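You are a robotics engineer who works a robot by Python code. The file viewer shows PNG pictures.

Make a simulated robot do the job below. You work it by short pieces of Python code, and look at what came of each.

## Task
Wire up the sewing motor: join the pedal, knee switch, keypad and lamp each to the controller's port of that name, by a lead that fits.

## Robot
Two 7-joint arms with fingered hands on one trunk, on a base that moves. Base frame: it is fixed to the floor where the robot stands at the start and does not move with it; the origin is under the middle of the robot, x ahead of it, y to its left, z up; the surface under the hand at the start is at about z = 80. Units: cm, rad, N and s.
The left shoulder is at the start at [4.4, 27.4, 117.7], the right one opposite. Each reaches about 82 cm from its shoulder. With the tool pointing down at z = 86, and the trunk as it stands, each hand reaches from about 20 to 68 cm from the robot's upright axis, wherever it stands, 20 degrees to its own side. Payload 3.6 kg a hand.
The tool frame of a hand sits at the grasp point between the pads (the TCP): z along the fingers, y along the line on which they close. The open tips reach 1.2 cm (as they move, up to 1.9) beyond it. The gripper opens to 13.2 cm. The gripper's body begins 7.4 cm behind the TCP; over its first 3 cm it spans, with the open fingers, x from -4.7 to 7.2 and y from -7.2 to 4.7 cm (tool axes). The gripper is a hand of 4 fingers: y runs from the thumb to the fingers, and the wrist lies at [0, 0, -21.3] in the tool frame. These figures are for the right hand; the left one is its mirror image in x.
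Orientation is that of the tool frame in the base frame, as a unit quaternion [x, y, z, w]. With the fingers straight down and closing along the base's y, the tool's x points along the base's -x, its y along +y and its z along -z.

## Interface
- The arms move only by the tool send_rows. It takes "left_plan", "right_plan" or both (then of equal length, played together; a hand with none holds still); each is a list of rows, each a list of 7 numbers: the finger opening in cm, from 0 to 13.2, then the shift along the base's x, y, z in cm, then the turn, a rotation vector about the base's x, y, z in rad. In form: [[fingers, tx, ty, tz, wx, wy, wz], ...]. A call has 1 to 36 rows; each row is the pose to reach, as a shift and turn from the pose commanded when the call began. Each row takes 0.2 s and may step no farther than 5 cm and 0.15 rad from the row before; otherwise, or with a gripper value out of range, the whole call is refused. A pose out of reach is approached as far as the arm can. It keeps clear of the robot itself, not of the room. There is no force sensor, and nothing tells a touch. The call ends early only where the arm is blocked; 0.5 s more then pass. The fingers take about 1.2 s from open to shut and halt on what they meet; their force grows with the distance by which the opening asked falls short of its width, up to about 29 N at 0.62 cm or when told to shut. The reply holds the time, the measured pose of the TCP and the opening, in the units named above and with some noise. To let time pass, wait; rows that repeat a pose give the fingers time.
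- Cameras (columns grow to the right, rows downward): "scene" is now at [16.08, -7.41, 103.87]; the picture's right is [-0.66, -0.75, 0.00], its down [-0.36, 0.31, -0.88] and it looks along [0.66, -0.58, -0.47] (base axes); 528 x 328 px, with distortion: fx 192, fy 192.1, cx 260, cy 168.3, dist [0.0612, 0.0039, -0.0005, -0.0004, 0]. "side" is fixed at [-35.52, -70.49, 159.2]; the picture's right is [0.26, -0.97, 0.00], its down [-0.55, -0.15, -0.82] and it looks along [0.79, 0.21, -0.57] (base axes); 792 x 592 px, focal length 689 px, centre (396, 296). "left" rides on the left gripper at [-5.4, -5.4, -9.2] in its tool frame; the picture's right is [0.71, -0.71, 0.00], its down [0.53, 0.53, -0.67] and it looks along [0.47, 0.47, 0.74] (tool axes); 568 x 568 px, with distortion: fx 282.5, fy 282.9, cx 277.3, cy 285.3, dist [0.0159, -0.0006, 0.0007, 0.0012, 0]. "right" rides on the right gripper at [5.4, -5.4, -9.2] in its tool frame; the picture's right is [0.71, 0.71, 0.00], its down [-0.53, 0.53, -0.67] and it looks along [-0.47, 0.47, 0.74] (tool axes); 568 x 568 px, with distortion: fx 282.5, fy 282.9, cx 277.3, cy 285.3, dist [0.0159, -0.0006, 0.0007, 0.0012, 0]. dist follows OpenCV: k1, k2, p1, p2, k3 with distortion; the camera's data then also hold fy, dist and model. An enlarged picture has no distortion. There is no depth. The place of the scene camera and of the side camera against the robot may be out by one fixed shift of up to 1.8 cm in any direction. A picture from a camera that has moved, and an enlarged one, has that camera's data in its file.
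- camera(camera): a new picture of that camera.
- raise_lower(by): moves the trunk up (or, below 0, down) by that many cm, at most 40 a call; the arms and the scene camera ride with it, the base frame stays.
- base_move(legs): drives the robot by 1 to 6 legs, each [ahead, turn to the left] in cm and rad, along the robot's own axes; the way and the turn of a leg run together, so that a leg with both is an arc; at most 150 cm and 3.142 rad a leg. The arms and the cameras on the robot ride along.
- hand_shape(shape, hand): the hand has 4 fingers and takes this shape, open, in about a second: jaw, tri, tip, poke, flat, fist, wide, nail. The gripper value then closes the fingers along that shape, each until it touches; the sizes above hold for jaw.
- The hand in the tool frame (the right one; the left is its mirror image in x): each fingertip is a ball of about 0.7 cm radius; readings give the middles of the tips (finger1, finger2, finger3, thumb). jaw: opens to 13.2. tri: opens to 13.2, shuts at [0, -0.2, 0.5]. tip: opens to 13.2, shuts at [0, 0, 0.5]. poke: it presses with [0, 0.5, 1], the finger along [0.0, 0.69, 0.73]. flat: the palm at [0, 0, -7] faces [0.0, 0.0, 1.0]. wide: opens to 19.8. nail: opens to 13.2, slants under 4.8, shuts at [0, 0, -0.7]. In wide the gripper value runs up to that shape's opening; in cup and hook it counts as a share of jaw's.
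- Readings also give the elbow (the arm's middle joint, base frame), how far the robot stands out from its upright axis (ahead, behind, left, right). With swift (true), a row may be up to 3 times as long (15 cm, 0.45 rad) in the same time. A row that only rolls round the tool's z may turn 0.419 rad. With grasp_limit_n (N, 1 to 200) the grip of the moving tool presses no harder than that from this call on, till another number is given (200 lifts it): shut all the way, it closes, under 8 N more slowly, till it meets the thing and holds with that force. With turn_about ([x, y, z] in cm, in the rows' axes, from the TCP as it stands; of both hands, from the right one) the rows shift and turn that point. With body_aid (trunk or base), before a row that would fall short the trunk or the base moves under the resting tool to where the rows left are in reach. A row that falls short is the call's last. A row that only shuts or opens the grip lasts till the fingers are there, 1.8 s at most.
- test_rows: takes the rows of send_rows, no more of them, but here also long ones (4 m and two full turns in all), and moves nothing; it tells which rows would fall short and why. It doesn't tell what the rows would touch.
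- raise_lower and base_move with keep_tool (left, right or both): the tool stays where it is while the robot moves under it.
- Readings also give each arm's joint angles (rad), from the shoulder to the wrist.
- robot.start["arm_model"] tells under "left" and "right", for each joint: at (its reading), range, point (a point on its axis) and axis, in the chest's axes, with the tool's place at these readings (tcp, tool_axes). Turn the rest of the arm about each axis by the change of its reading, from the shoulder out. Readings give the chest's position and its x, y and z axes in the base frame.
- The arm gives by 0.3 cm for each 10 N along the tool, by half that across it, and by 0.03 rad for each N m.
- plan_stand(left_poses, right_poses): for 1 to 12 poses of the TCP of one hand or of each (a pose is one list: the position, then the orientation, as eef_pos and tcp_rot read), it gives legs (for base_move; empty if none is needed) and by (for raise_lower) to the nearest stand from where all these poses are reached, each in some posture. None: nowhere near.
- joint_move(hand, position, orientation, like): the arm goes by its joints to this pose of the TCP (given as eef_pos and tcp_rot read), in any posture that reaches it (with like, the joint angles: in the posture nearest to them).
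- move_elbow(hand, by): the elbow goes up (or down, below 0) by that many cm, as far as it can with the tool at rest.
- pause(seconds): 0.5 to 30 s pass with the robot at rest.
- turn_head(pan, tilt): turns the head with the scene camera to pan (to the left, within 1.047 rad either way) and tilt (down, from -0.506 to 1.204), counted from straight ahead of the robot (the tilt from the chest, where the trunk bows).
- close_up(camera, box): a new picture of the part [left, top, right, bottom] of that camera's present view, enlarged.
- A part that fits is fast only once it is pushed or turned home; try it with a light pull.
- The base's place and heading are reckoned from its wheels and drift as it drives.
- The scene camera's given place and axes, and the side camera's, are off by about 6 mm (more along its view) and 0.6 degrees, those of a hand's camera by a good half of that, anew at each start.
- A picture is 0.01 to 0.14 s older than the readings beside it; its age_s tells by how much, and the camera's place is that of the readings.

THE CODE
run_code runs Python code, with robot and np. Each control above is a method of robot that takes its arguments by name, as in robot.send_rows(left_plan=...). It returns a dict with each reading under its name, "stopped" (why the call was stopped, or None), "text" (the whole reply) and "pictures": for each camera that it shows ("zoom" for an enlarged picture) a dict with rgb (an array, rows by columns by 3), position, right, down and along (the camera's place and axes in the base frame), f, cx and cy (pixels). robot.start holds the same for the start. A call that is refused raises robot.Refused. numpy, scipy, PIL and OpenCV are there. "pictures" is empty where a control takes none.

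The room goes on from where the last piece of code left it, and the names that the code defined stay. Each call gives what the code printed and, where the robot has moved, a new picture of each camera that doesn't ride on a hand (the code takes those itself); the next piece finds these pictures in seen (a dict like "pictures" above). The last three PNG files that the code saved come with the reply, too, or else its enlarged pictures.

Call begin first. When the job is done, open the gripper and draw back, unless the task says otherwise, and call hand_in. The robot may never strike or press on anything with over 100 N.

Request:
begin()

```text
The code runs in /workdir/runs/start0.
time: 0.0
left_eef_pos: [41.78, -3.18, 123.39]
left_tcp_rot: [0.0, 1.0, 0.0, 0.0]
left_finger_gap: 13.19
left_shape: jaw
left_fingertips: [[-7.38, -0.01, 0.46], [-0.02, 7.25, 0.54], [7.36, 0.0, 0.56], [0.02, -7.28, 0.47]]
left_joint angles: [2.124, 0.344, -1.11, 1.011, -1.187, 1.944, -0.319]
left_elbow: [30.72, 21.13, 133.73]
right_eef_pos: [29.74, -38.09, 119.95]
right_tcp_rot: [0.0, 1.0, 0.001, 0.0]
right_finger_gap: 13.18
right_shape: jaw
right_fingertips: [[7.18, 0.09, 0.44], [0.01, 7.22, 0.52], [-7.27, 0.05, 0.61], [0.02, -7.28, 0.52]]
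right_joint angles: [0.23, 2.405, 0.178, 1.939, -0.658, 1.59, 2.012]
right_elbow: [2.57, -48.81, 138.41]
trunk travel left (down, up): [-42.5, 25.1]
robot x, y, heading: [0.3, -0.09, 0.001]
stands out: [49.8, 25.4, 34.4, 56.5]
chest position: [0.64, 0.03, 114.83]
chest axes: [[0.9996, 0.0, -0.0293], [0.0, 1.0, 0.0001], [0.0293, -0.0001, 0.9996]]
head pan, tilt: [-0.721, 0.494]
at 0 s; pictures: scene, side
```

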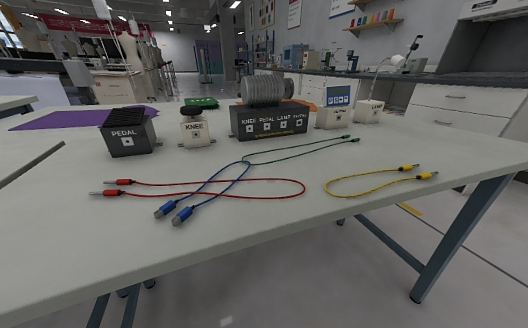

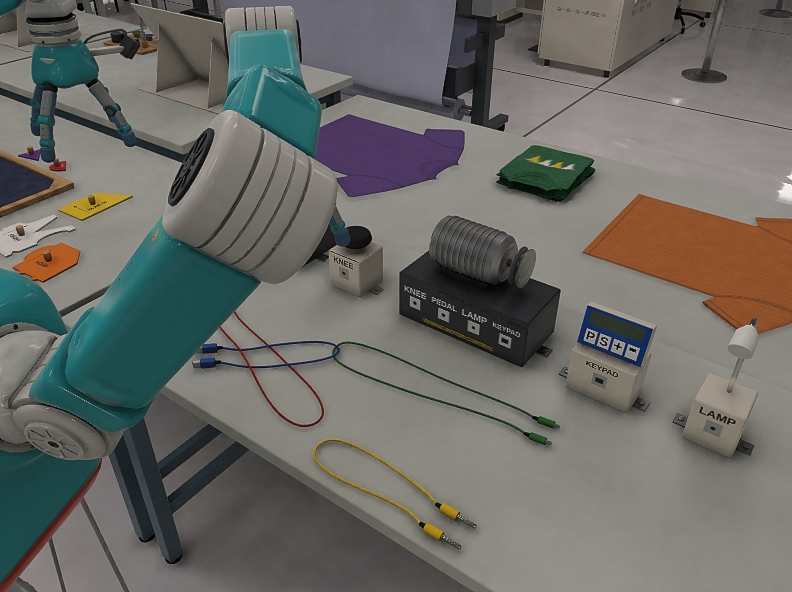

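```python
import json
from PIL import Image
print(robot.start.keys())
print(robot.start['arm_model'])
for k,v in robot.start['pictures'].items():
    print(k,{a:(b if a!='rgb' else b.shape) for a,b in v.items()})
r=robot.close_up(camera='side',box=[390,240,570,375])
print(r['text'])
r=robot.close_up(camera='side',box=[560,290,770,460])
r=robot.close_up(camera='scene',box=[90,90,220,170])
```

```text
dict_keys(['stopped', 'text', 'time', 'left_eef_pos', 'left_tcp_rot', 'left_finger_gap', 'left_shape', 'left_fingertips', 'left_joint angles', 'left_elbow', 'right_eef_pos', 'right_tcp_rot', 'right_finger_gap', 'right_shape', 'right_fingertips', 'right_joint angles', 'right_elbow', 'trunk travel left (down, up)', 'robot x, y, heading', 'stands out', 'chest position', 'chest axes', 'head pan, tilt', 'pictures', 'arm_model'])
{'left': {'at': [2.12354, 0.34418, -1.10916, 1.00967, -1.18647, 1.9443, -0.32027], 'range': [[-1.15192, 2.96706], [-0.40143, 2.56563], [-2.56563, 2.56563], [0.03491, 2.51327], [-2.86234, 2.86234], [-2.00713, 2.00713], [-3.00197, 3.00197]], 'point': [[1.92, 21.46, 0.15], [3.63, 27.36, 3.08], [11.58, 26.3, 7.9], [29.56, 21.0, 19.48], [34.57, 14.09, 24.01], [40.11, -3.21, 31.32], [40.27, -3.21, 25.82]], 'axis': [[0.0002, -0.9554, -0.2955], [-0.5256, -0.2515, 0.8127], [-0.8499, 0.1129, -0.5148], [0.4874, -0.203, -0.8493], [-0.2826, 0.8836, -0.3734], [0.9487, 0.3151, 0.0276], [-0.0292, 0.0002, 0.9996]], 'slides': [False, False, False, False, False, False, False], 'tcp': [40.73, -3.22, 10.04], 'tool_axes': [[-0.9996, -0.0004, -0.0292], [-0.0003, 1.0, -0.0002], [0.0292, -0.0002, -0.9996]]}, 'right': {'at': [0.23021, 2.40419, 0.17855, 1.93993, -0.65764, 1.58999, 2.01202], 'range': [[-1.15192, 2.96706], [-0.40143, 2.56563], [-2.56563, 2.56563], [0.03491, 2.51327],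 [-2.86234, 2.86234], [-2.00713, 2.00713], [-3.00197, 3.00197]], 'point': [[1.92, -21.45, 0.15], [2.38, -28.24, 0.2], [1.28, -34.57, 7.01], [1.43, -48.77, 23.86], [10.41, -46.46, 26.61], [28.09, -38.09, 27.51], [28.25, -38.09, 22.01]], 'axis': [[-0.0002, -0.9553, 0.2956], [-0.9735, -0.0675, -0.2187], [-0.1165, -0.6763, 0.7274], [-0.3667, 0.7099, 0.6013], [0.9029, 0.4273, 0.046], [-0.4273, 0.904, -0.0117], [0.0292, 0.0009, -0.9996]], 'slides': [False, False, False, False, False, False, False], 'tcp': [28.71, -38.07, 6.23], 'tool_axes': [[-0.9996, -0.0005, -0.0292], [-0.0005, 1.0, 0.0009], [0.0292, 0.0009, -0.9996]]}}
scene {'position': array([ 16.08,  -7.41, 103.87]), 'right': array([-6.604e-01, -7.509e-01,  4.000e-04]), 'down': array([-0.3568,  0.3133, -0.8801]), 'along': array([ 0.6607, -0.5814, -0.4748]), 'f': 192.0, 'cx': 260.0, 'cy': 168.3, 'fy': 192.1, 'dist': array([ 0.0612,  0.0039, -0.0005, -0.0004,  0.    ]), 'model': 'radial', 'age_s': 0.04, 'rgb': (328, 528, 3)}
right {'position': array([ 24.16, -43.56, 129.19]), 'right': array([-7.077e-01,  7.065e-01,  5.000e-04]), 'down': array([0.5253, 0.5256, 0.6693]), 'along': array([ 0.4725,  0.4739, -0.743 ]), 'f': 282.5, 'cx': 277.3, 'cy': 285.3, 'fy': 282.9, 'dist': array([ 0.0159, -0.0006,  0.0007,  0.0012,  0.    ]), 'model': 'radial', 'age_s': 0.025, 'rgb': (568, 568, 3)}
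left {'position': array([ 47.25,  -8.71, 132.62]), 'right': array([-7.072e-01, -7.070e-01,  4.000e-04]), 'down': array([-0.5258,  0.5265,  0.6681]), 'along': array([-0.4725,  0.4722, -0.7442]), 'f': 282.5, 'cx': 277.3, 'cy': 285.3, 'fy': 282.9, 'dist': array([ 0.0159, -0.0006,  0.0007,  0.0012,  0.    ]), 'model': 'radial', 'age_s': 0.039, 'rgb': (568, 568, 3)}
side {'position': array([-35.52, -70.49, 159.2 ]), 'right': array([ 0.2619, -0.9651,  0.    ]), 'down': array([-0.5544, -0.1504, -0.8186]), 'along': array([ 0.79  ,  0.2144, -0.5744]), 'f': 689.1, 'cx': 396.0, 'cy': 296.0, 'age_s': 0.062, 'rgb': (592, 792, 3)}
4.38 times; it has an f, cx and cy of its own
at 0 s; pictures: 002_zoom.png, 003_zoom.png, 004_zoom.png
```

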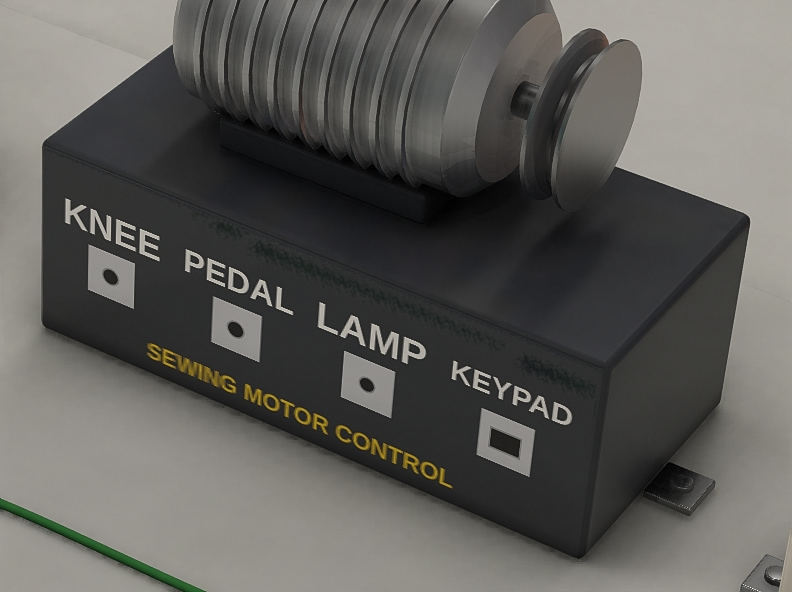

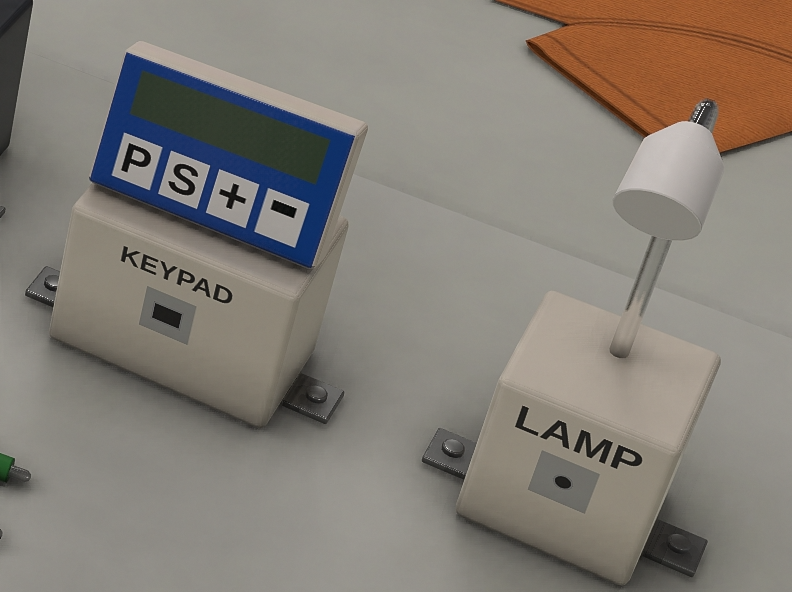

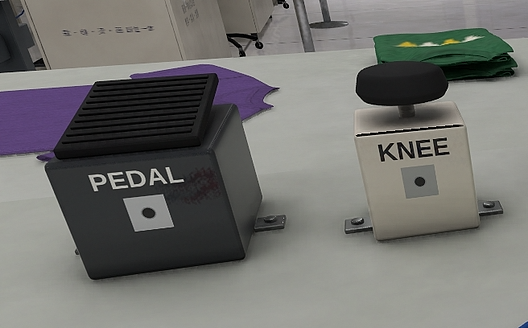

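```python
r=robot.close_up(camera='side',box=[400,470,520,560])
r=robot.close_up(camera='side',box=[490,390,590,465])
r=robot.close_up(camera='scene',box=[80,165,210,240])
```

```text
at 0 s; pictures: 005_zoom.png, 006_zoom.png, 007_zoom.png
```

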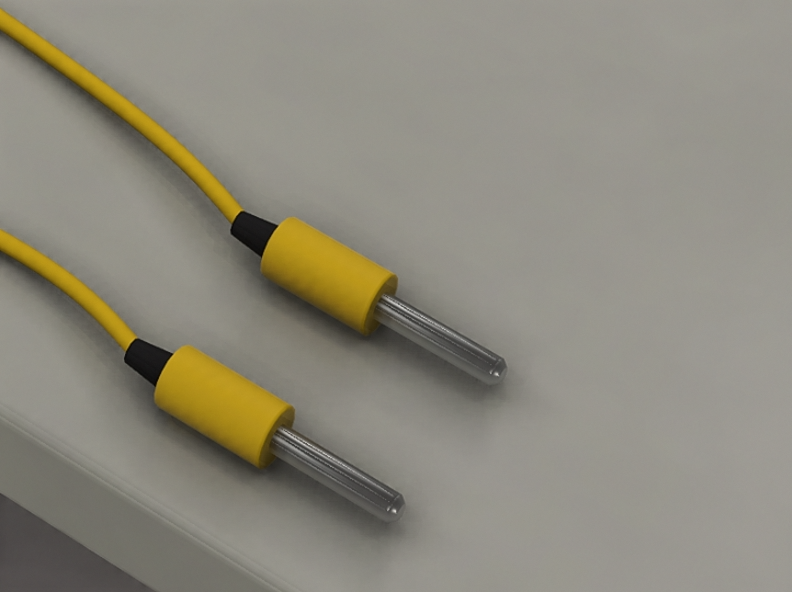

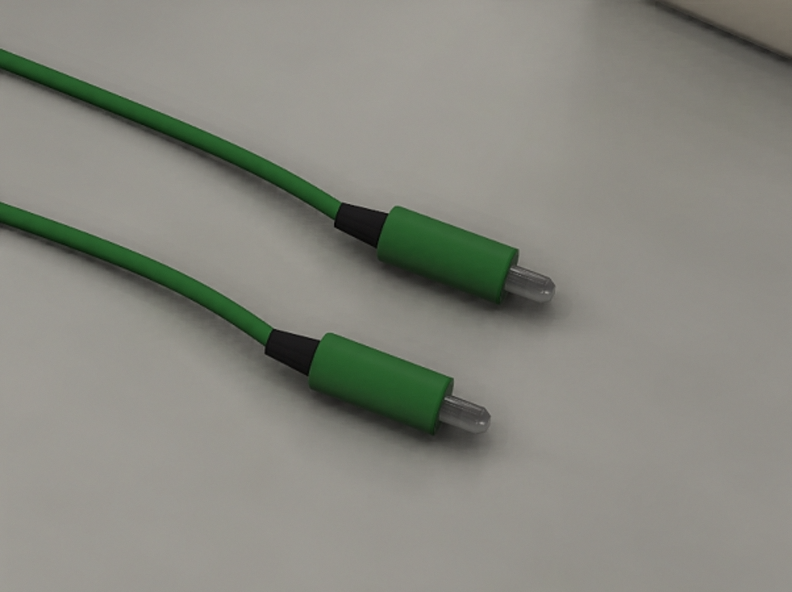

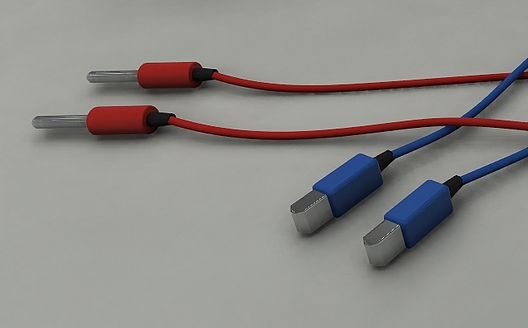

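```python
a=robot.camera(camera='right');b=robot.camera(camera='left')
Image.fromarray(a['pictures']['right']['rgb']).save('r.png')
Image.fromarray(b['pictures']['left']['rgb']).save('l.png')
print(a['text'])
```

```text
taken
at 0 s; pictures: r.png, l.png
```

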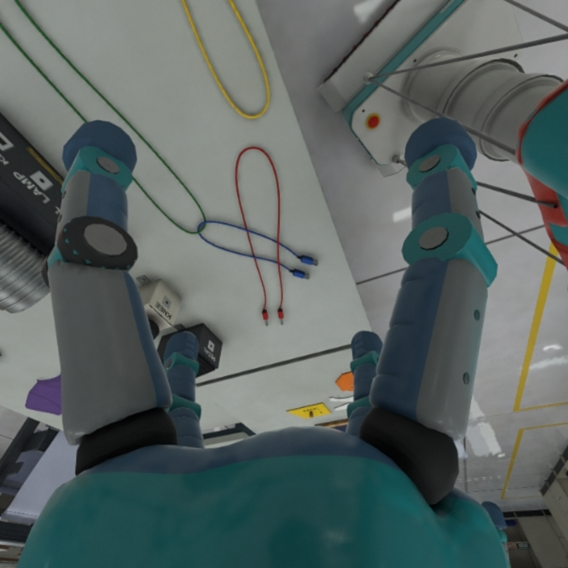

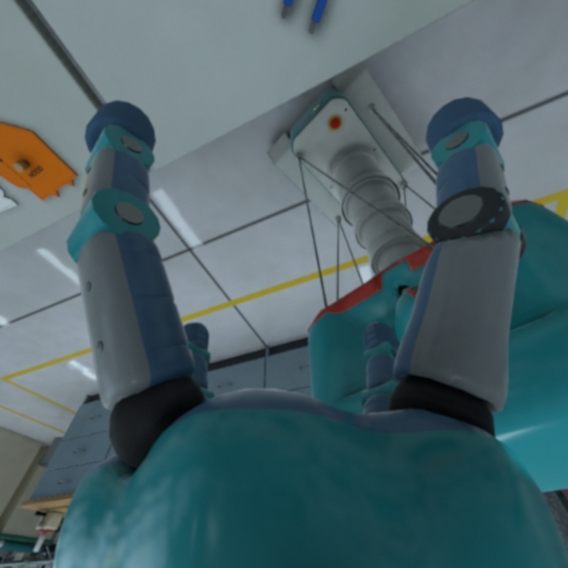

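```python
import cv2
from scipy.spatial.transform import Rotation as Rot
np.set_printoptions(precision=2,suppress=True,linewidth=160)
def ray(p,u,v):
    f=p['f'];fy=p.get('fy',f)
    if p.get('dist') is not None:
        K=np.array([[f,0,p['cx']],[0,fy,p['cy']],[0,0,1.]])
        x,y=cv2.undistortPoints(np.array([[[u,v]]],float),K,np.array(p['dist'],float))[0,0]
    else:
        x=(u-p['cx'])/f;y=(v-p['cy'])/fy
    d=np.array(p['right'])*x+np.array(p['down'])*y+np.array(p['along'])
    return np.array(p['position'],float),d/np.linalg.norm(d)
def onz(p,u,v,z=80):
    o,d=ray(p,u,v);return o+d*(z-o[2])/d[2]
def onplane(p,u,v,P,n):
    o,d=ray(p,u,v);return o+d*np.dot(np.array(P)-o,n)/np.dot(d,n)
def proj(p,X):
    X=np.array(X,float)-p['position']
    x=X@p['right']/(X@p['along']);y=X@p['down']/(X@p['along'])
    if p.get('dist') is not None:
        k1,k2,p1,p2,k3=p['dist'];r2=x*x+y*y;s=1+k1*r2+k2*r2*r2+k3*r2**3
        x,y=x*s+2*p1*x*y+p2*(r2+2*x*x),y*s+p1*(r2+2*y*y)+2*p2*x*y
    return np.array([p['cx']+p['f']*x,p['cy']+p.get('fy',p['f'])*y]).T
def tri(obs):
    A=np.zeros((3,3));b=np.zeros(3);R=[]
    for p,u,v in obs:
        o,d=ray(p,u,v);M=np.eye(3)-np.outer(d,d);A+=M;b+=M@o;R.append((o,M))
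    X=np.linalg.solve(A,b)
    return X,np.array([np.linalg.norm(M@(X-o)) for o,M in R])
S0=robot.start['pictures']
sc,sd,rc=S0['scene'],S0['side'],S0['right']
for n,a,b in [('cKNEE',(249,129),(415,302)),('cPEDAL',(266,127),(443.5,315)),('cLAMP',(283,124.5),(473.5,328)),('cKEY',(299,122),(505,341)),('knee',(196,134),(344,273)),('key',(335,116),(598,381)),('lamp',(374,112),(712,428)),('ytip1',(418,165),(476,526)),('ytip2',(437,173),(461,548)),('g1',(350,136),(559,427)),('g2',(359,139),(551,443))]:
    print(n,*tri([(sc,*a),(sd,*b)]))
for n,a,b in [('r1',(103,182),(267,325)),('r2',(90,193),(282,324)),('b1',(157,217),(308,275)),('b2',(174,224),(318,263))]:
    print(n,*tri([(sc,*a),(rc,*b)]))
print('edge',onz(sd,490,588),onz(sd,180,390),onz(sc,528,168),onz(sc,0,325))
```

```text
cKNEE [ 66.15 -46.56  84.65] [0.05 0.05]
cPEDAL [ 63.93 -52.43  84.56] [0.2 0.2]
cLAMP [ 61.38 -58.37  84.79] [0.29 0.29]
cKEY [ 58.94 -64.27  85.05] [0.35 0.35]
knee [ 72.06 -30.6   84.75] [0.15 0.15]
key [ 53.54 -79.99  85.09] [0.95 0.95]
lamp [ 46.33 -96.48  85.49] [0.55 0.55]
ytip1 [ 23.1  -65.69  81.12] [0.07 0.07]
ytip2 [ 19.34 -64.38  80.97] [0.06 0.06]
g1 [ 44.58 -75.03  81.08] [0.15 0.15]
g2 [ 41.   -74.12  81.06] [0.22 0.22]
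r1 [65.73 -5.79 81.36] [0.57 0.57]
r2 [62.65 -3.42 81.35] [0.66 0.66]
b1 [ 47.3  -10.75  80.95] [0.62 0.62]
b2 [ 43.32 -12.13  81.4 ] [0.72 0.72]
edge [ 15.27 -68.85  80.  ] [ 37.47 -13.19  80.  ] [  7.38 -84.48  80.  ] [41.73  4.22 80.  ]
at 0 s; pictures: none, as the robot has not moved
```

```python
r=robot.close_up(camera='side',box=[230,310,370,415])
for s in ['tri','nail','tip']:
    r=robot.hand_shape(shape=s,hand='right');print(s,r['right_fingertips'],r['right_finger_gap'])
    for g in (4,1.5):
        r=robot.send_rows(right_plan=[[g,0,0,0,0,0,0]]);print('  ',g,r['right_fingertips'],r['right_finger_gap'])
    a=robot.camera(camera='right');Image.fromarray(a['pictures']['right']['rgb']).save(f'r_{s}.png')
print(r['text'])
```

```text
tri [[7.18, 0.09, 0.44], [0.01, 7.22, 0.52], [-7.27, 0.05, 0.61], [0.02, -7.28, 0.52]] 13.18
   4 [[2.75, -0.04, 0.49], [0.03, 2.71, 0.57], [-2.69, 0.01, 0.49], [0.02, -2.71, 0.49]] 4.04
   1.5 [[1.23, -0.01, 0.53], [-0.09, 1.33, 0.47], [-1.33, -0.02, 0.51], [-0.07, -1.43, 0.52]] 1.59
nail [[9.01, 0.03, -0.38], [-0.04, 7.1, 0.6], [-8.99, -0.04, -0.36], [-0.04, -7.18, 0.6]] 12.66
   4 [[9.45, 0.04, -0.71], [0.03, 2.68, -0.77], [-9.35, 0.02, -0.76], [0.0, -2.78, -0.69]] 3.99
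   1.5 [[9.47, -0.02, -0.8], [-0.04, 1.26, -0.82], [-9.46, 0.01, -0.81], [-0.07, -1.36, -0.71]] 1.38
tip [[9.47, -0.02, -0.8], [0.05, 7.06, 0.56], [-9.46, 0.01, -0.81], [-0.01, -6.98, 0.54]] 12.62
   4 [[9.29, 0.0, -0.71], [0.01, 1.45, 0.05], [-9.35, -0.03, -0.71], [-0.04, -1.88, 0.29]] 3.36
   1.5 [[9.61, 0.0, -0.85], [-0.07, 0.74, 0.17], [-9.31, -0.02, -0.61], [-0.01, -0.95, 0.28]] 1.41
time: 14.8
left_eef_pos: [41.85, -3.24, 123.46]
left_tcp_rot: [0.0, 1.0, 0.0, -0.001]
left_finger_gap: 13.19
left_shape: jaw
left_fingertips: [[-7.38, -0.01, 0.46], [-0.02, 7.25, 0.54], [7.36, 0.0, 0.56], [0.02, -7.28, 0.47]]
left_joint angles: [2.122, 0.342, -1.11, 1.007, -1.187, 1.944, -0.321]
left_elbow: [30.88, 21.26, 133.58]
right_eef_pos: [29.52, -38.04, 120.1]
right_tcp_rot: [0.0, 1.0, 0.001, -0.001]
right_finger_gap: 1.41
right_shape: tip
right_fingertips: [[9.61, 0.0, -0.85], [-0.07, 0.74, 0.17], [-9.31, -0.02, -0.61], [-0.01, -0.95, 0.28]]
right_joint angles: [0.236, 2.403, 0.178, 1.941, -0.656, 1.593, 2.012]
right_elbow: [2.75, -48.55, 138.42]
right joints allow a turn about the tool's z of: [1.047, -5.236]
trunk travel left (down, up): [-42.5, 25.1]
robot x, y, heading: [0.3, -0.09, 0.001]
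stands out: [49.9, 25.4, 34.4, 56.5]
chest position: [0.64, 0.03, 114.83]
chest axes: [[0.9996, 0.0, -0.0293], [0.0, 1.0, 0.0001], [0.0293, -0.0001, 0.9996]]
head pan, tilt: [-0.721, 0.494]
at 15 s; pictures: scene, side, r_tri.png, r_nail.png, r_tip.png
```

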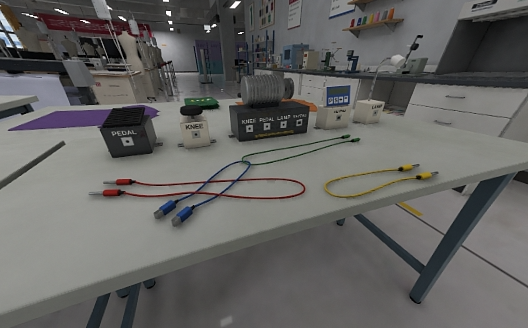

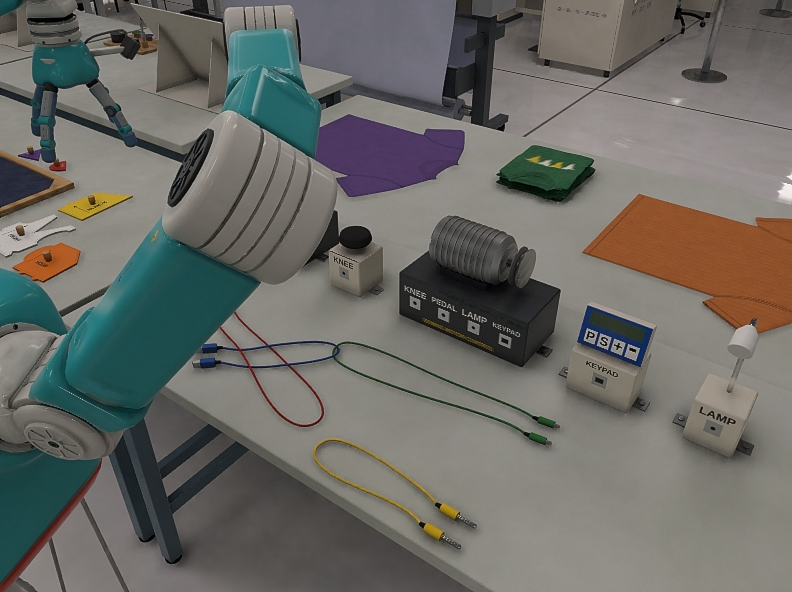

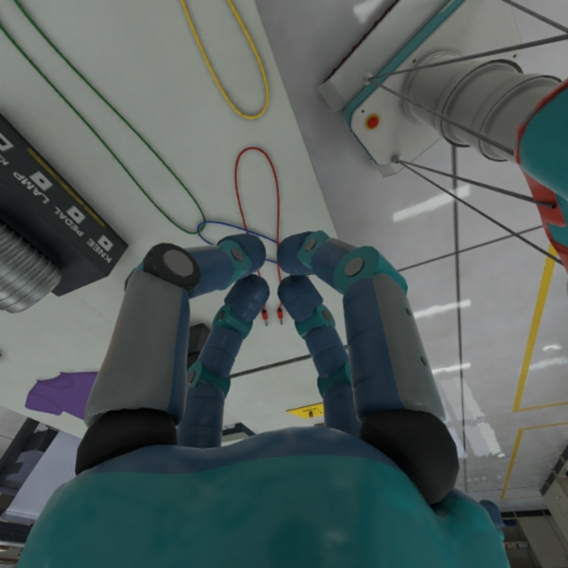

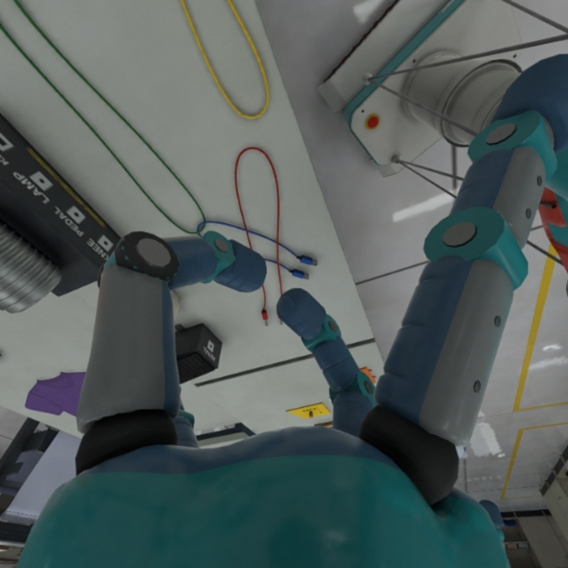

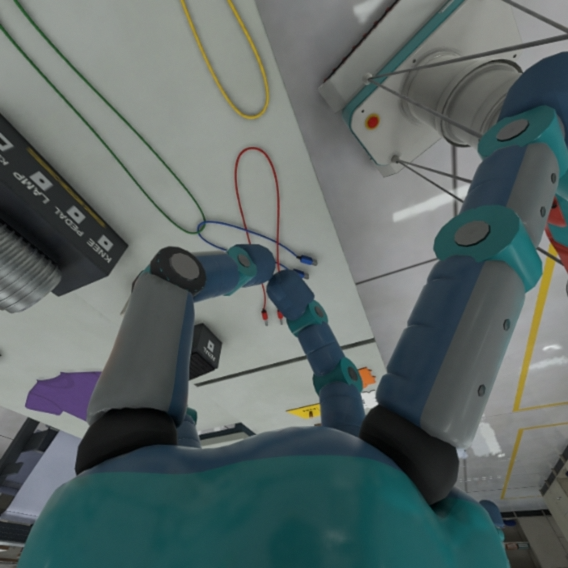

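```python
import time
r=robot.hand_shape(shape='jaw',hand='right')
r=robot.send_rows(right_plan=[[2.8,0,0,0,0,0,0]]);print(r['right_fingertips'])
TH=-0.373
U=np.array([np.cos(TH),np.sin(TH),0]);V=np.array([-np.sin(TH),np.cos(TH),0]);Z=np.array([0,0,1.])
def uv(X): return np.array([X@U,X@V,X[2]])
def xy(u,v,z): return u*U+v*V+z*Z
print('legs',uv(onz(sd,172,558,0)),uv(onz(sd,148,538,0)),uv(onz(sc,416,300,0)))
print('base',[uv(onz(rc,*p,20)) for p in [(322,88),(385,175),(345,115),(373,121)]])
def zoom(cam,box,name=None):
    r=robot.close_up(camera=cam,box=[int(b) for b in box]);p=r['pictures']['zoom']
    if name: Image.fromarray(p['rgb']).save(name+'.png')
    return p
def cam(c,name=None):
    r=robot.camera(camera=c);p=r['pictures'][c]
    if name: Image.fromarray(p['rgb']).save(name+'.png')
    return p
z1=zoom('side',[240,320,370,415],'a')
z2=zoom('right',[170,190,330,350],'b')
rj=cam('right','c')
```

```text
[[1.5, -0.02, 0.3], [-0.02, 1.42, 0.23], [-1.47, -0.08, 0.32], [-0.03, -1.86, 0.36]]
legs [44.47 32.61  0.  ] [44.54 42.68  0.  ] [ 45.42 -92.2    0.  ]
base [array([ 30.93, -13.26,  20.  ]), array([17.07, 22.78, 20.  ]), array([26.09, -3.02, 20.  ]), array([17.84,  2.57, 20.  ])]
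at 18 s; pictures: scene, side, a.png, b.png, c.png
```

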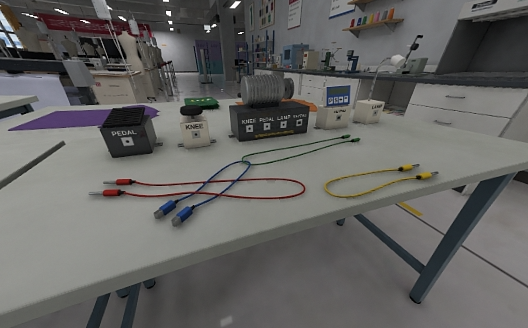

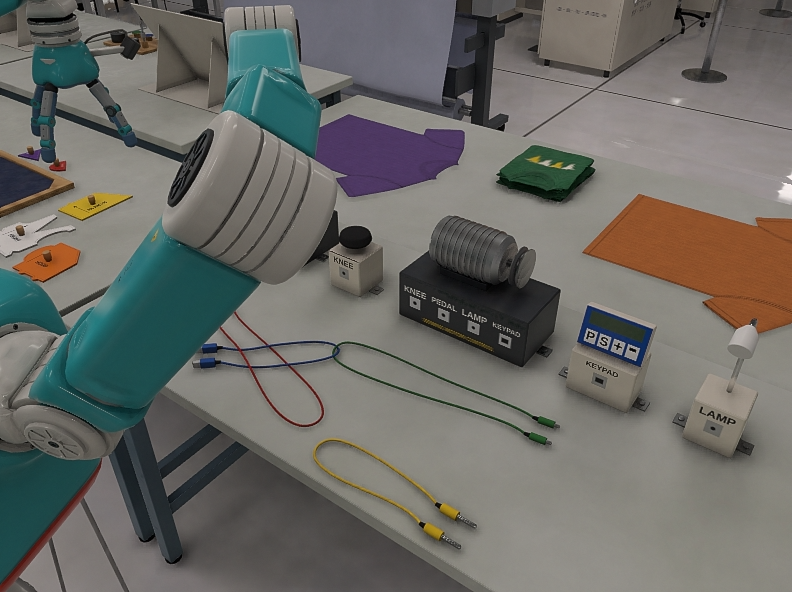

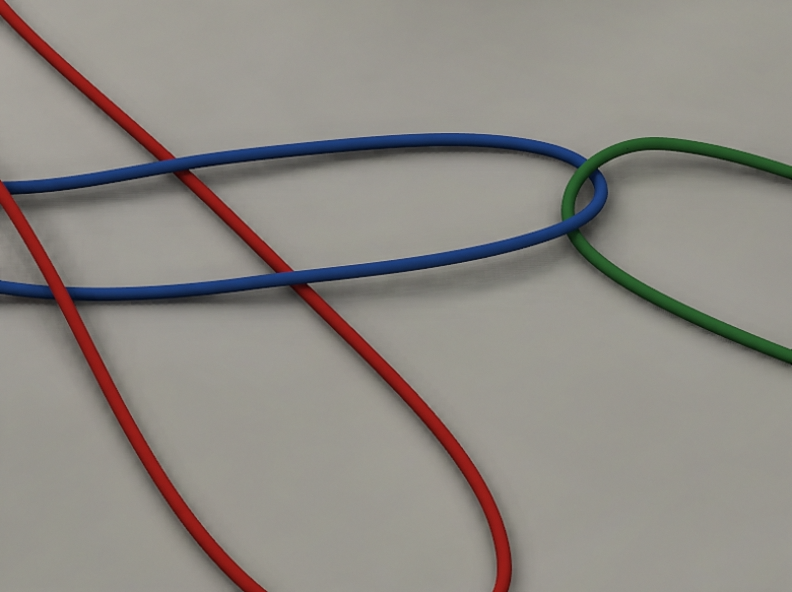

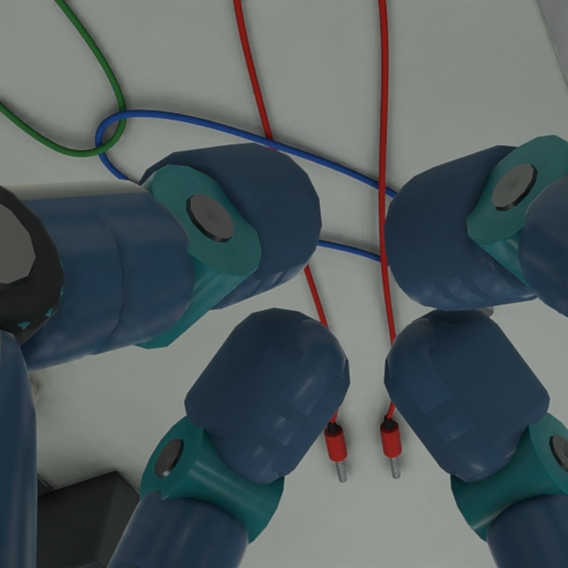

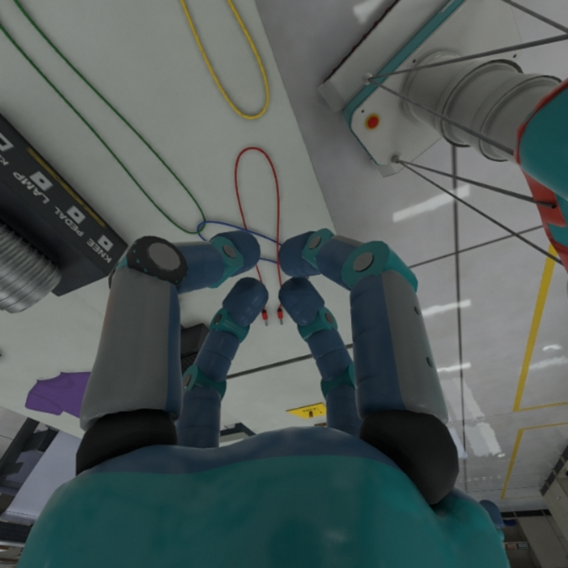

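```python
ims=[]
for g in (6,5,4,3.4,2.8,2.2,1.6,1.0,0,4):
    r=robot.send_rows(right_plan=[[g,0,0,0,0,0,0]]*3);print(g,r['right_fingertips'],r['right_finger_gap'])
    p=cam('right');ims.append(p['rgb'][160:420,60:460])
Image.fromarray(np.vstack([np.hstack(ims[i:i+3]) for i in (0,3,6)])).save('a.png')
```

```text
6 [[3.77, -0.06, 0.5], [-0.01, 3.61, 0.51], [-3.68, 0.0, 0.54], [0.0, -3.73, 0.47]] 6.0
5 [[3.12, 0.0, 0.44], [-0.05, 3.19, 0.55], [-3.1, 0.02, 0.45], [0.04, -3.09, 0.46]] 4.92
4 [[2.55, 0.06, 0.48], [0.06, 2.56, 0.49], [-2.66, 0.0, 0.5], [0.04, -2.59, 0.48]] 4.0
3.4 [[2.3, -0.03, 0.47], [0.01, 2.34, 0.5], [-2.35, 0.08, 0.51], [0.07, -2.29, 0.54]] 3.32
2.8 [[2.02, 0.04, 0.42], [0.04, 2.07, 0.51], [-2.04, 0.03, 0.52], [-0.03, -2.08, 0.42]] 2.79
2.2 [[1.64, -0.05, 0.44], [0.0, 1.77, 0.55], [-1.74, -0.02, 0.49], [-0.03, -1.77, 0.48]] 2.21
1.6 [[1.37, -0.04, 0.5], [-0.01, 1.38, 0.63], [-1.38, 0.04, 0.51], [-0.06, -1.5, 0.54]] 1.6
1.0 [[1.14, -0.01, 0.48], [-0.02, 1.12, 0.47], [-1.08, -0.05, 0.53], [0.02, -1.03, 0.5]] 0.94
0 [[0.54, 0.05, 0.65], [-0.07, 0.51, 0.49], [-0.52, -0.02, 0.55], [-0.12, -0.47, 0.56]] 0.02
4 [[2.71, 0.13, 0.48], [-0.03, 2.68, 0.51], [-2.75, 0.02, 0.45], [0.03, -2.71, 0.55]] 3.99
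at 30 s; pictures: scene, side, a.png
```

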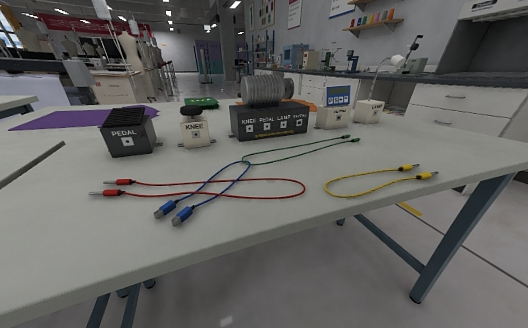

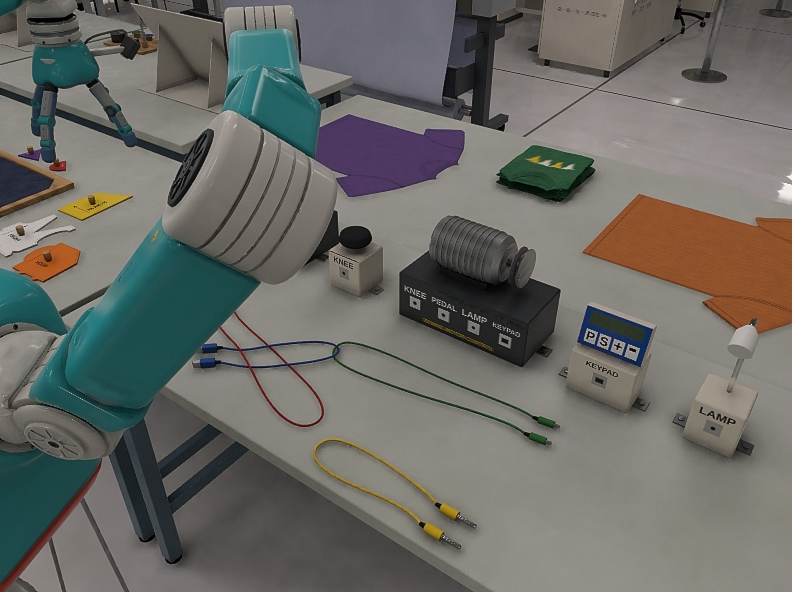

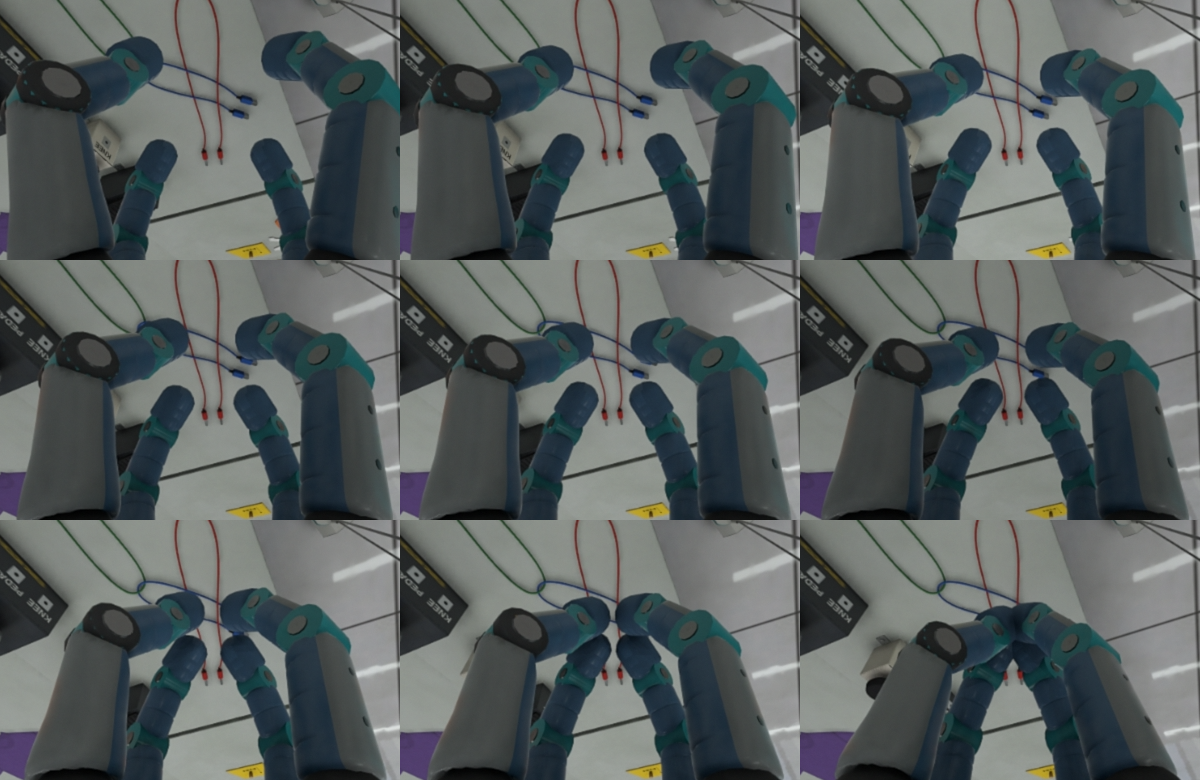

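```python
last=r
cmd={}
def meas(h,r=None):
    r=r or last
    return np.array(r[h+'_eef_pos'],float),Rot.from_quat(r[h+'_tcp_rot'])
def upd(r):
    global last
    if 'right_eef_pos' in r: last=r
    if r.get('stopped'): print('STOPPED:',r['stopped'])
    return r
def sync(h):
    p,R=meas(h);cmd[h]=[p,R,cmd[h][2] if h in cmd else last[h+'_finger_gap']]
sync('left');sync('right');cmd['right'][2]=4;cmd['left'][2]=13.2
def rows_to(h,wps,step=3.0,astep=0.12):
    p0,R0,g0=cmd[h];rows=[];p,R,g=p0,R0,g0
    for w in wps:
        p1=np.array(w[0],float) if w[0] is not None else p
        R1=w[1] if len(w)>1 and w[1] is not None else R
        g1=w[2] if len(w)>2 and w[2] is not None else g
        rv=(R1*R.inv()).as_rotvec()
        n=max(1,int(np.ceil(np.linalg.norm(p1-p)/step-1e-6)),int(np.ceil(np.linalg.norm(rv)/astep-1e-6)))
        for i in range(1,n+1):
            t=i/n;rows.append((p+(p1-p)*t,Rot.from_rotvec(rv*t)*R,g1))
        p,R,g=p1,R1,g1
    return rows
def rel(h,rows):
    p0,R0,_=cmd[h]
    return [[float(g),*map(float,p-p0),*map(float,(R*R0.inv()).as_rotvec())] for p,R,g in rows]
def play(h,rows,**kw):
    r=None
    while rows:
        n=min(len(rows),36)
        for i in range(n):
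            if (rows[i][1]*cmd[h][1].inv()).magnitude()>2.9: n=i;break
        ch,rows=rows[:n],rows[n:]
        r=upd(robot.send_rows(**{h+'_plan':rel(h,ch)},**kw))
        cmd[h]=list(ch[-1])
        e=np.linalg.norm(meas(h)[0]-cmd[h][0]);ea=(meas(h)[1]*cmd[h][1].inv()).magnitude()
        if r.get('stopped') or e>1.0 or ea>0.06:
            print('short',round(e,2),round(ea,3),r['text'][:400]);sync(h);raise RuntimeError('move fell short')
    return r
def go(h,p=None,R=None,g=None,step=3.0,astep=0.12,**kw):
    return play(h,rows_to(h,[(p,R,g)],step,astep),**kw)
def path(h,wps,step=3.0,astep=0.12,**kw):
    return play(h,rows_to(h,wps,step,astep),**kw)
def test(h,wps):
    rows=[(np.array(w[0],float),w[1],cmd[h][2]) for w in wps]
    return robot.test_rows(**{h+'_plan':rel(h,rows)})['text']
DOWN=Rot.from_quat([0,1,0,0])
def rz(a): return Rot.from_rotvec([0,0,a])
go('right',[31,-24,102],DOWN,2.8)
upd(robot.turn_head(pan=-0.8,tilt=0.0))
p=cam('scene');c=proj(p,meas('right')[0]+[0,0,6]);print(c,p['position'])
zs=zoom('scene',[c[0]-145,c[1]-90,c[0]+145,c[1]+90],'a')
print(last['text'])
```

```text
[259.42 180.75] [ 15.62  -8.17 109.57]
time: 33.8
left_eef_pos: [41.81, -3.23, 123.48]
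left_tcp_rot: [0.0, 1.0, 0.0, -0.001]
left_finger_gap: 13.19
left_shape: jaw
left_fingertips: [[-7.38, -0.01, 0.46], [-0.02, 7.25, 0.54], [7.36, 0.0, 0.56], [0.02, -7.28, 0.47]]
left_joint angles: [2.122, 0.344, -1.11, 1.009, -1.187, 1.944, -0.319]
left_elbow: [30.88, 21.26, 133.58]
right_eef_pos: [31.21, -24.1, 102.13]
right_tcp_rot: [0.0, 1.0, 0.001, -0.001]
right_finger_gap: 2.73
right_shape: jaw
right_fingertips: [[2.12, 0.0, 0.45], [0.03, 2.12, 0.59], [-1.94, 0.0, 0.56], [0.01, -2.0, 0.65]]
right_joint angles: [-0.656, 2.548, 0.878, 2.251, -0.976, 1.042, 2.63]
right_elbow: [16.62, -45.41, 136.94]
trunk travel left (down, up): [-42.5, 25.1]
robot x, y, heading: [0.3, -0.09, 0.001]
stands out: [49.8, 25.4, 34.4, 52.9]
chest position: [0.65, 0.03, 114.83]
chest axes: [[0.9996, 0.0, -0.0294], [0.0, 1.0, 0.0001], [0.0294, 0.0, 0.9996]]
head pan, tilt: [-0.799, 0.0]
at 34 s; pictures: scene, side, a.png
```

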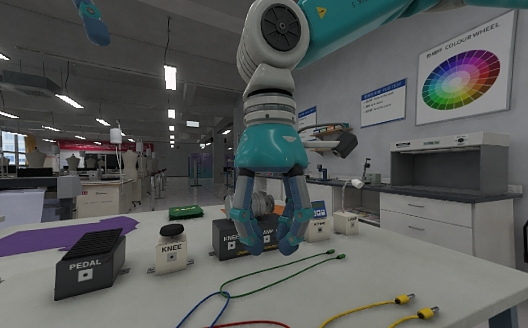

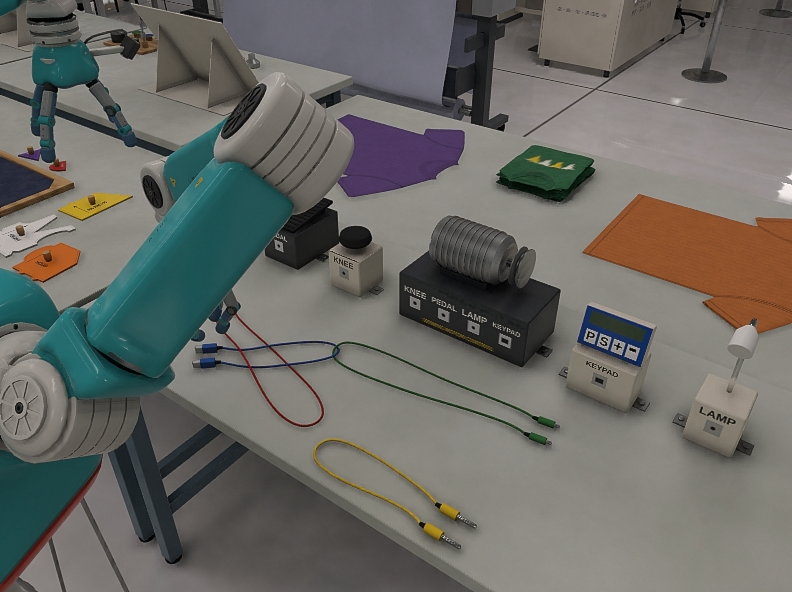

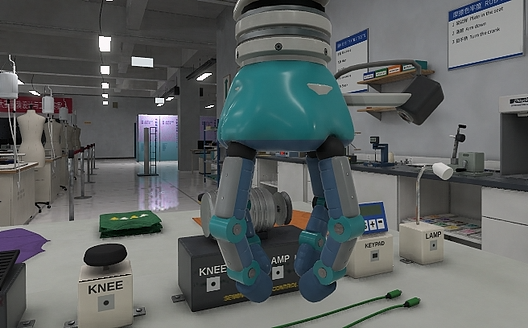

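```python
go('right',[32,-32,114],DOWN,6)
pos=np.array([0.3,-0.09,0]);tgt=xy(16,-22,0);d=tgt-pos;h=np.arctan2(d[1],d[0])
print(h,np.linalg.norm(d))
r=upd(robot.base_move(legs=[[0,float(h)],[float(np.linalg.norm(d)),0],[0,float(TH-h)]]))
sync('left');sync('right')
upd(robot.turn_head(pan=0,tilt=0.5))
print(last['text'])
```

```text
-1.3248912695823585 27.041287466643556
time: 44.8
left_eef_pos: [45.22, -44.17, 123.37]
left_tcp_rot: [0.181, 0.984, 0.0, -0.001]
left_finger_gap: 13.19
left_shape: jaw
left_fingertips: [[-7.38, -0.01, 0.46], [-0.02, 7.25, 0.54], [7.36, 0.0, 0.56], [0.02, -7.28, 0.47]]
left_joint angles: [2.124, 0.344, -1.108, 1.009, -1.187, 1.944, -0.319]
left_elbow: [43.71, -17.63, 132.98]
right_eef_pos: [25.83, -67.61, 113.95]
right_tcp_rot: [0.181, 0.983, 0.0, -0.001]
right_finger_gap: 5.94
right_shape: jaw
right_fingertips: [[3.69, 0.01, 0.54], [0.05, 3.75, 0.48], [-3.64, 0.06, 0.38], [0.0, -3.74, 0.6]]
right_joint angles: [-0.445, 2.281, 0.909, 2.026, -0.85, 1.529, 2.363]
right_elbow: [-1.45, -77.67, 134.89]
trunk travel left (down, up): [-42.4, 25.2]
robot x, y, heading: [7.53, -26.42, -0.365]
stands out: [49.8, 26.0, 34.4, 58.8]
chest position: [8.01, -26.4, 114.74]
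chest axes: [[0.9339, -0.3563, -0.0296], [0.3564, 0.9343, 0.0001], [0.0277, -0.0106, 0.9996]]
head pan, tilt: [-0.002, 0.499]
at 45 s; pictures: scene, side
```

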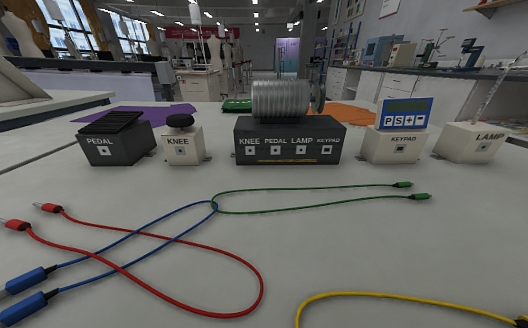

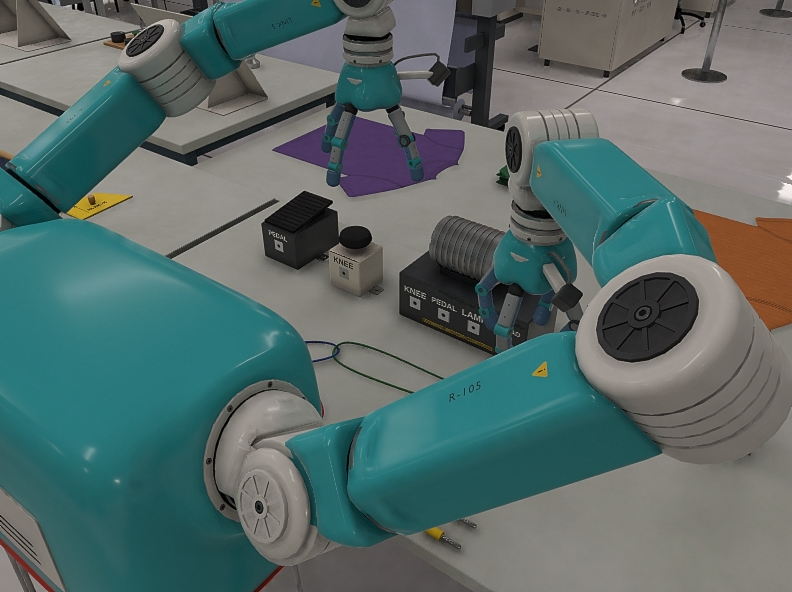

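```python
def grip_R(h,yaw,tilt,k=0):
    # yaw: direction of the pin in the table frame (deg, 0=+u, 90=+v); tilt: fingers lean toward the pin (deg)
    # k=0 camera behind the plug, k=1 camera turned 90 deg about tool z etc.
    a=np.radians(yaw);t=np.radians(tilt);d=np.cos(a)*U+np.sin(a)*V
    z=-np.cos(t)*Z+np.sin(t)*d;e=np.cos(t)*d+np.sin(t)*Z
    et=np.array([-1,1,0])/2**.5 if h=='right' else np.array([1,1,0])/2**.5
    et=Rot.from_rotvec([0,0,k*np.pi/2]).apply(et);zt=np.array([0,0,1.])
    A=np.array([e,np.cross(z,e),z]).T;B=np.array([et,np.cross(zt,et),zt]).T
    return Rot.from_matrix(A@B.T)
for h in ('right','left'):
    for v in (15,-2,-19,-26,-32,-38,-55,-73):
        R=grip_R(h,0,15);P=xy(75.5,v,84.5)
        t=test(h,[(P+[0,0,15]-10*U,R),(P,R)])
        print(h,v,t[:230].replace('\n',' | '))
```

```text
right 15 right hand would fall short: row 1, 2 (row 1: joint 2 at its end (1 is at the shoulder); short by 59.3 cm and 0.681 rad; no clear posture reaches the last pose from here; with body_aid the robot looks for a place from which the ro
right -2 right hand would fall short: row 1, 2 (row 1: joint 2 at its end (1 is at the shoulder); short by 43.2 cm and 0.646 rad; no clear posture reaches the last pose from here; with body_aid the robot looks for a place from which the ro
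right -19 right hand would fall short: row 1, 2 (row 1: joint 1, 2, 7 at its end (1 is at the shoulder); short by 27.5 cm and 0.559 rad; another posture of the arm reaches the last pose; with body_aid the robot looks for a place from which 
right -26 right hand would fall short: row 1, 2 (row 1: joint 1, 2, 7 at its end (1 is at the shoulder); short by 21.2 cm and 0.489 rad; another posture of the arm reaches the last pose; with body_aid the robot looks for a place from which 
right -32 right hand would fall short: row 1, 2 (row 1: joint 2, 7 at its end (1 is at the shoulder); short by 16.3 cm and 0.436 rad; another posture of the arm reaches the last pose; with body_aid the robot looks for a place from which the
right -38 right hand would fall short: row 1, 2 (row 1: joint 2, 7 at its end (1 is at the shoulder); short by 11.9 cm and 0.367 rad; another posture of the arm reaches the last pose; with body_aid the robot looks for a place from which the
right -55 right hand would fall short: row 1, 2 (row 1: joint 2, 7 at its end (1 is at the shoulder); short by 1.1 cm and 0.052 rad; another posture of the arm reaches the last pose; with body_aid the robot looks for a place from which the 
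right -73 right hand would fall short: row 2 (row 2: joint 1, 2 at its end (1 is at the shoulder); short by 11.0 cm and 0.0 rad; another posture of the arm reaches the last pose; with body_aid the robot looks for a place from which the rows
left 15 left hand would fall short: row 1, 2 (row 1: joint 7 at its end (1 is at the shoulder); short by 1.6 cm and 0.087 rad; another posture of the arm reaches the last pose; with body_aid the robot looks for a place from which the rows
left -2 every row is in reach | left fingertips at the last pose, as now bent (base frame): [[63.0, -32.4, 82.8], [72.3, -36.0, 85.5], [76.1, -26.4, 85.5], [66.8, -22.8, 82.8]]
left -19 every row is in reach | left fingertips at the last pose, as now bent (base frame): [[56.8, -48.2, 82.8], [66.1, -51.9, 85.5], [69.9, -42.2, 85.5], [60.6, -38.6, 82.8]]
left -26 every row is in reach | left fingertips at the last pose, as now bent (base frame): [[54.3, -54.8, 82.8], [63.6, -58.4, 85.5], [67.3, -48.8, 85.5], [58.0, -45.1, 82.8]]
left -32 left hand would fall short: row 2 (row 2: the arm would meet the robot's body; short by 11.3 cm and 0.0 rad; no clear posture reaches the last pose from here; it does with the base 10.0 cm ahead and 0.0 to the left; it does with t
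left -38 left hand would fall short: row 1, 2 (row 1: the arm would meet the robot's body; short by 17.6 cm and 1.466 rad; no clear posture reaches the last pose from here; with body_aid the robot looks for a place from which the rows are 
left -55 left hand would fall short: row 1, 2 (row 1: the arm would meet the robot's body; short by 34.5 cm and 2.059 rad; no clear posture reaches the last pose from here; with body_aid the robot looks for a place from which the rows are 
left -73 left hand would fall short: row 1, 2 (row 1: the arm would meet the robot's body; short by 50.1 cm and 2.182 rad; no clear posture reaches the last pose from here; with body_aid the robot looks for a place from which the rows are
at 45 s; pictures: scene, side
```

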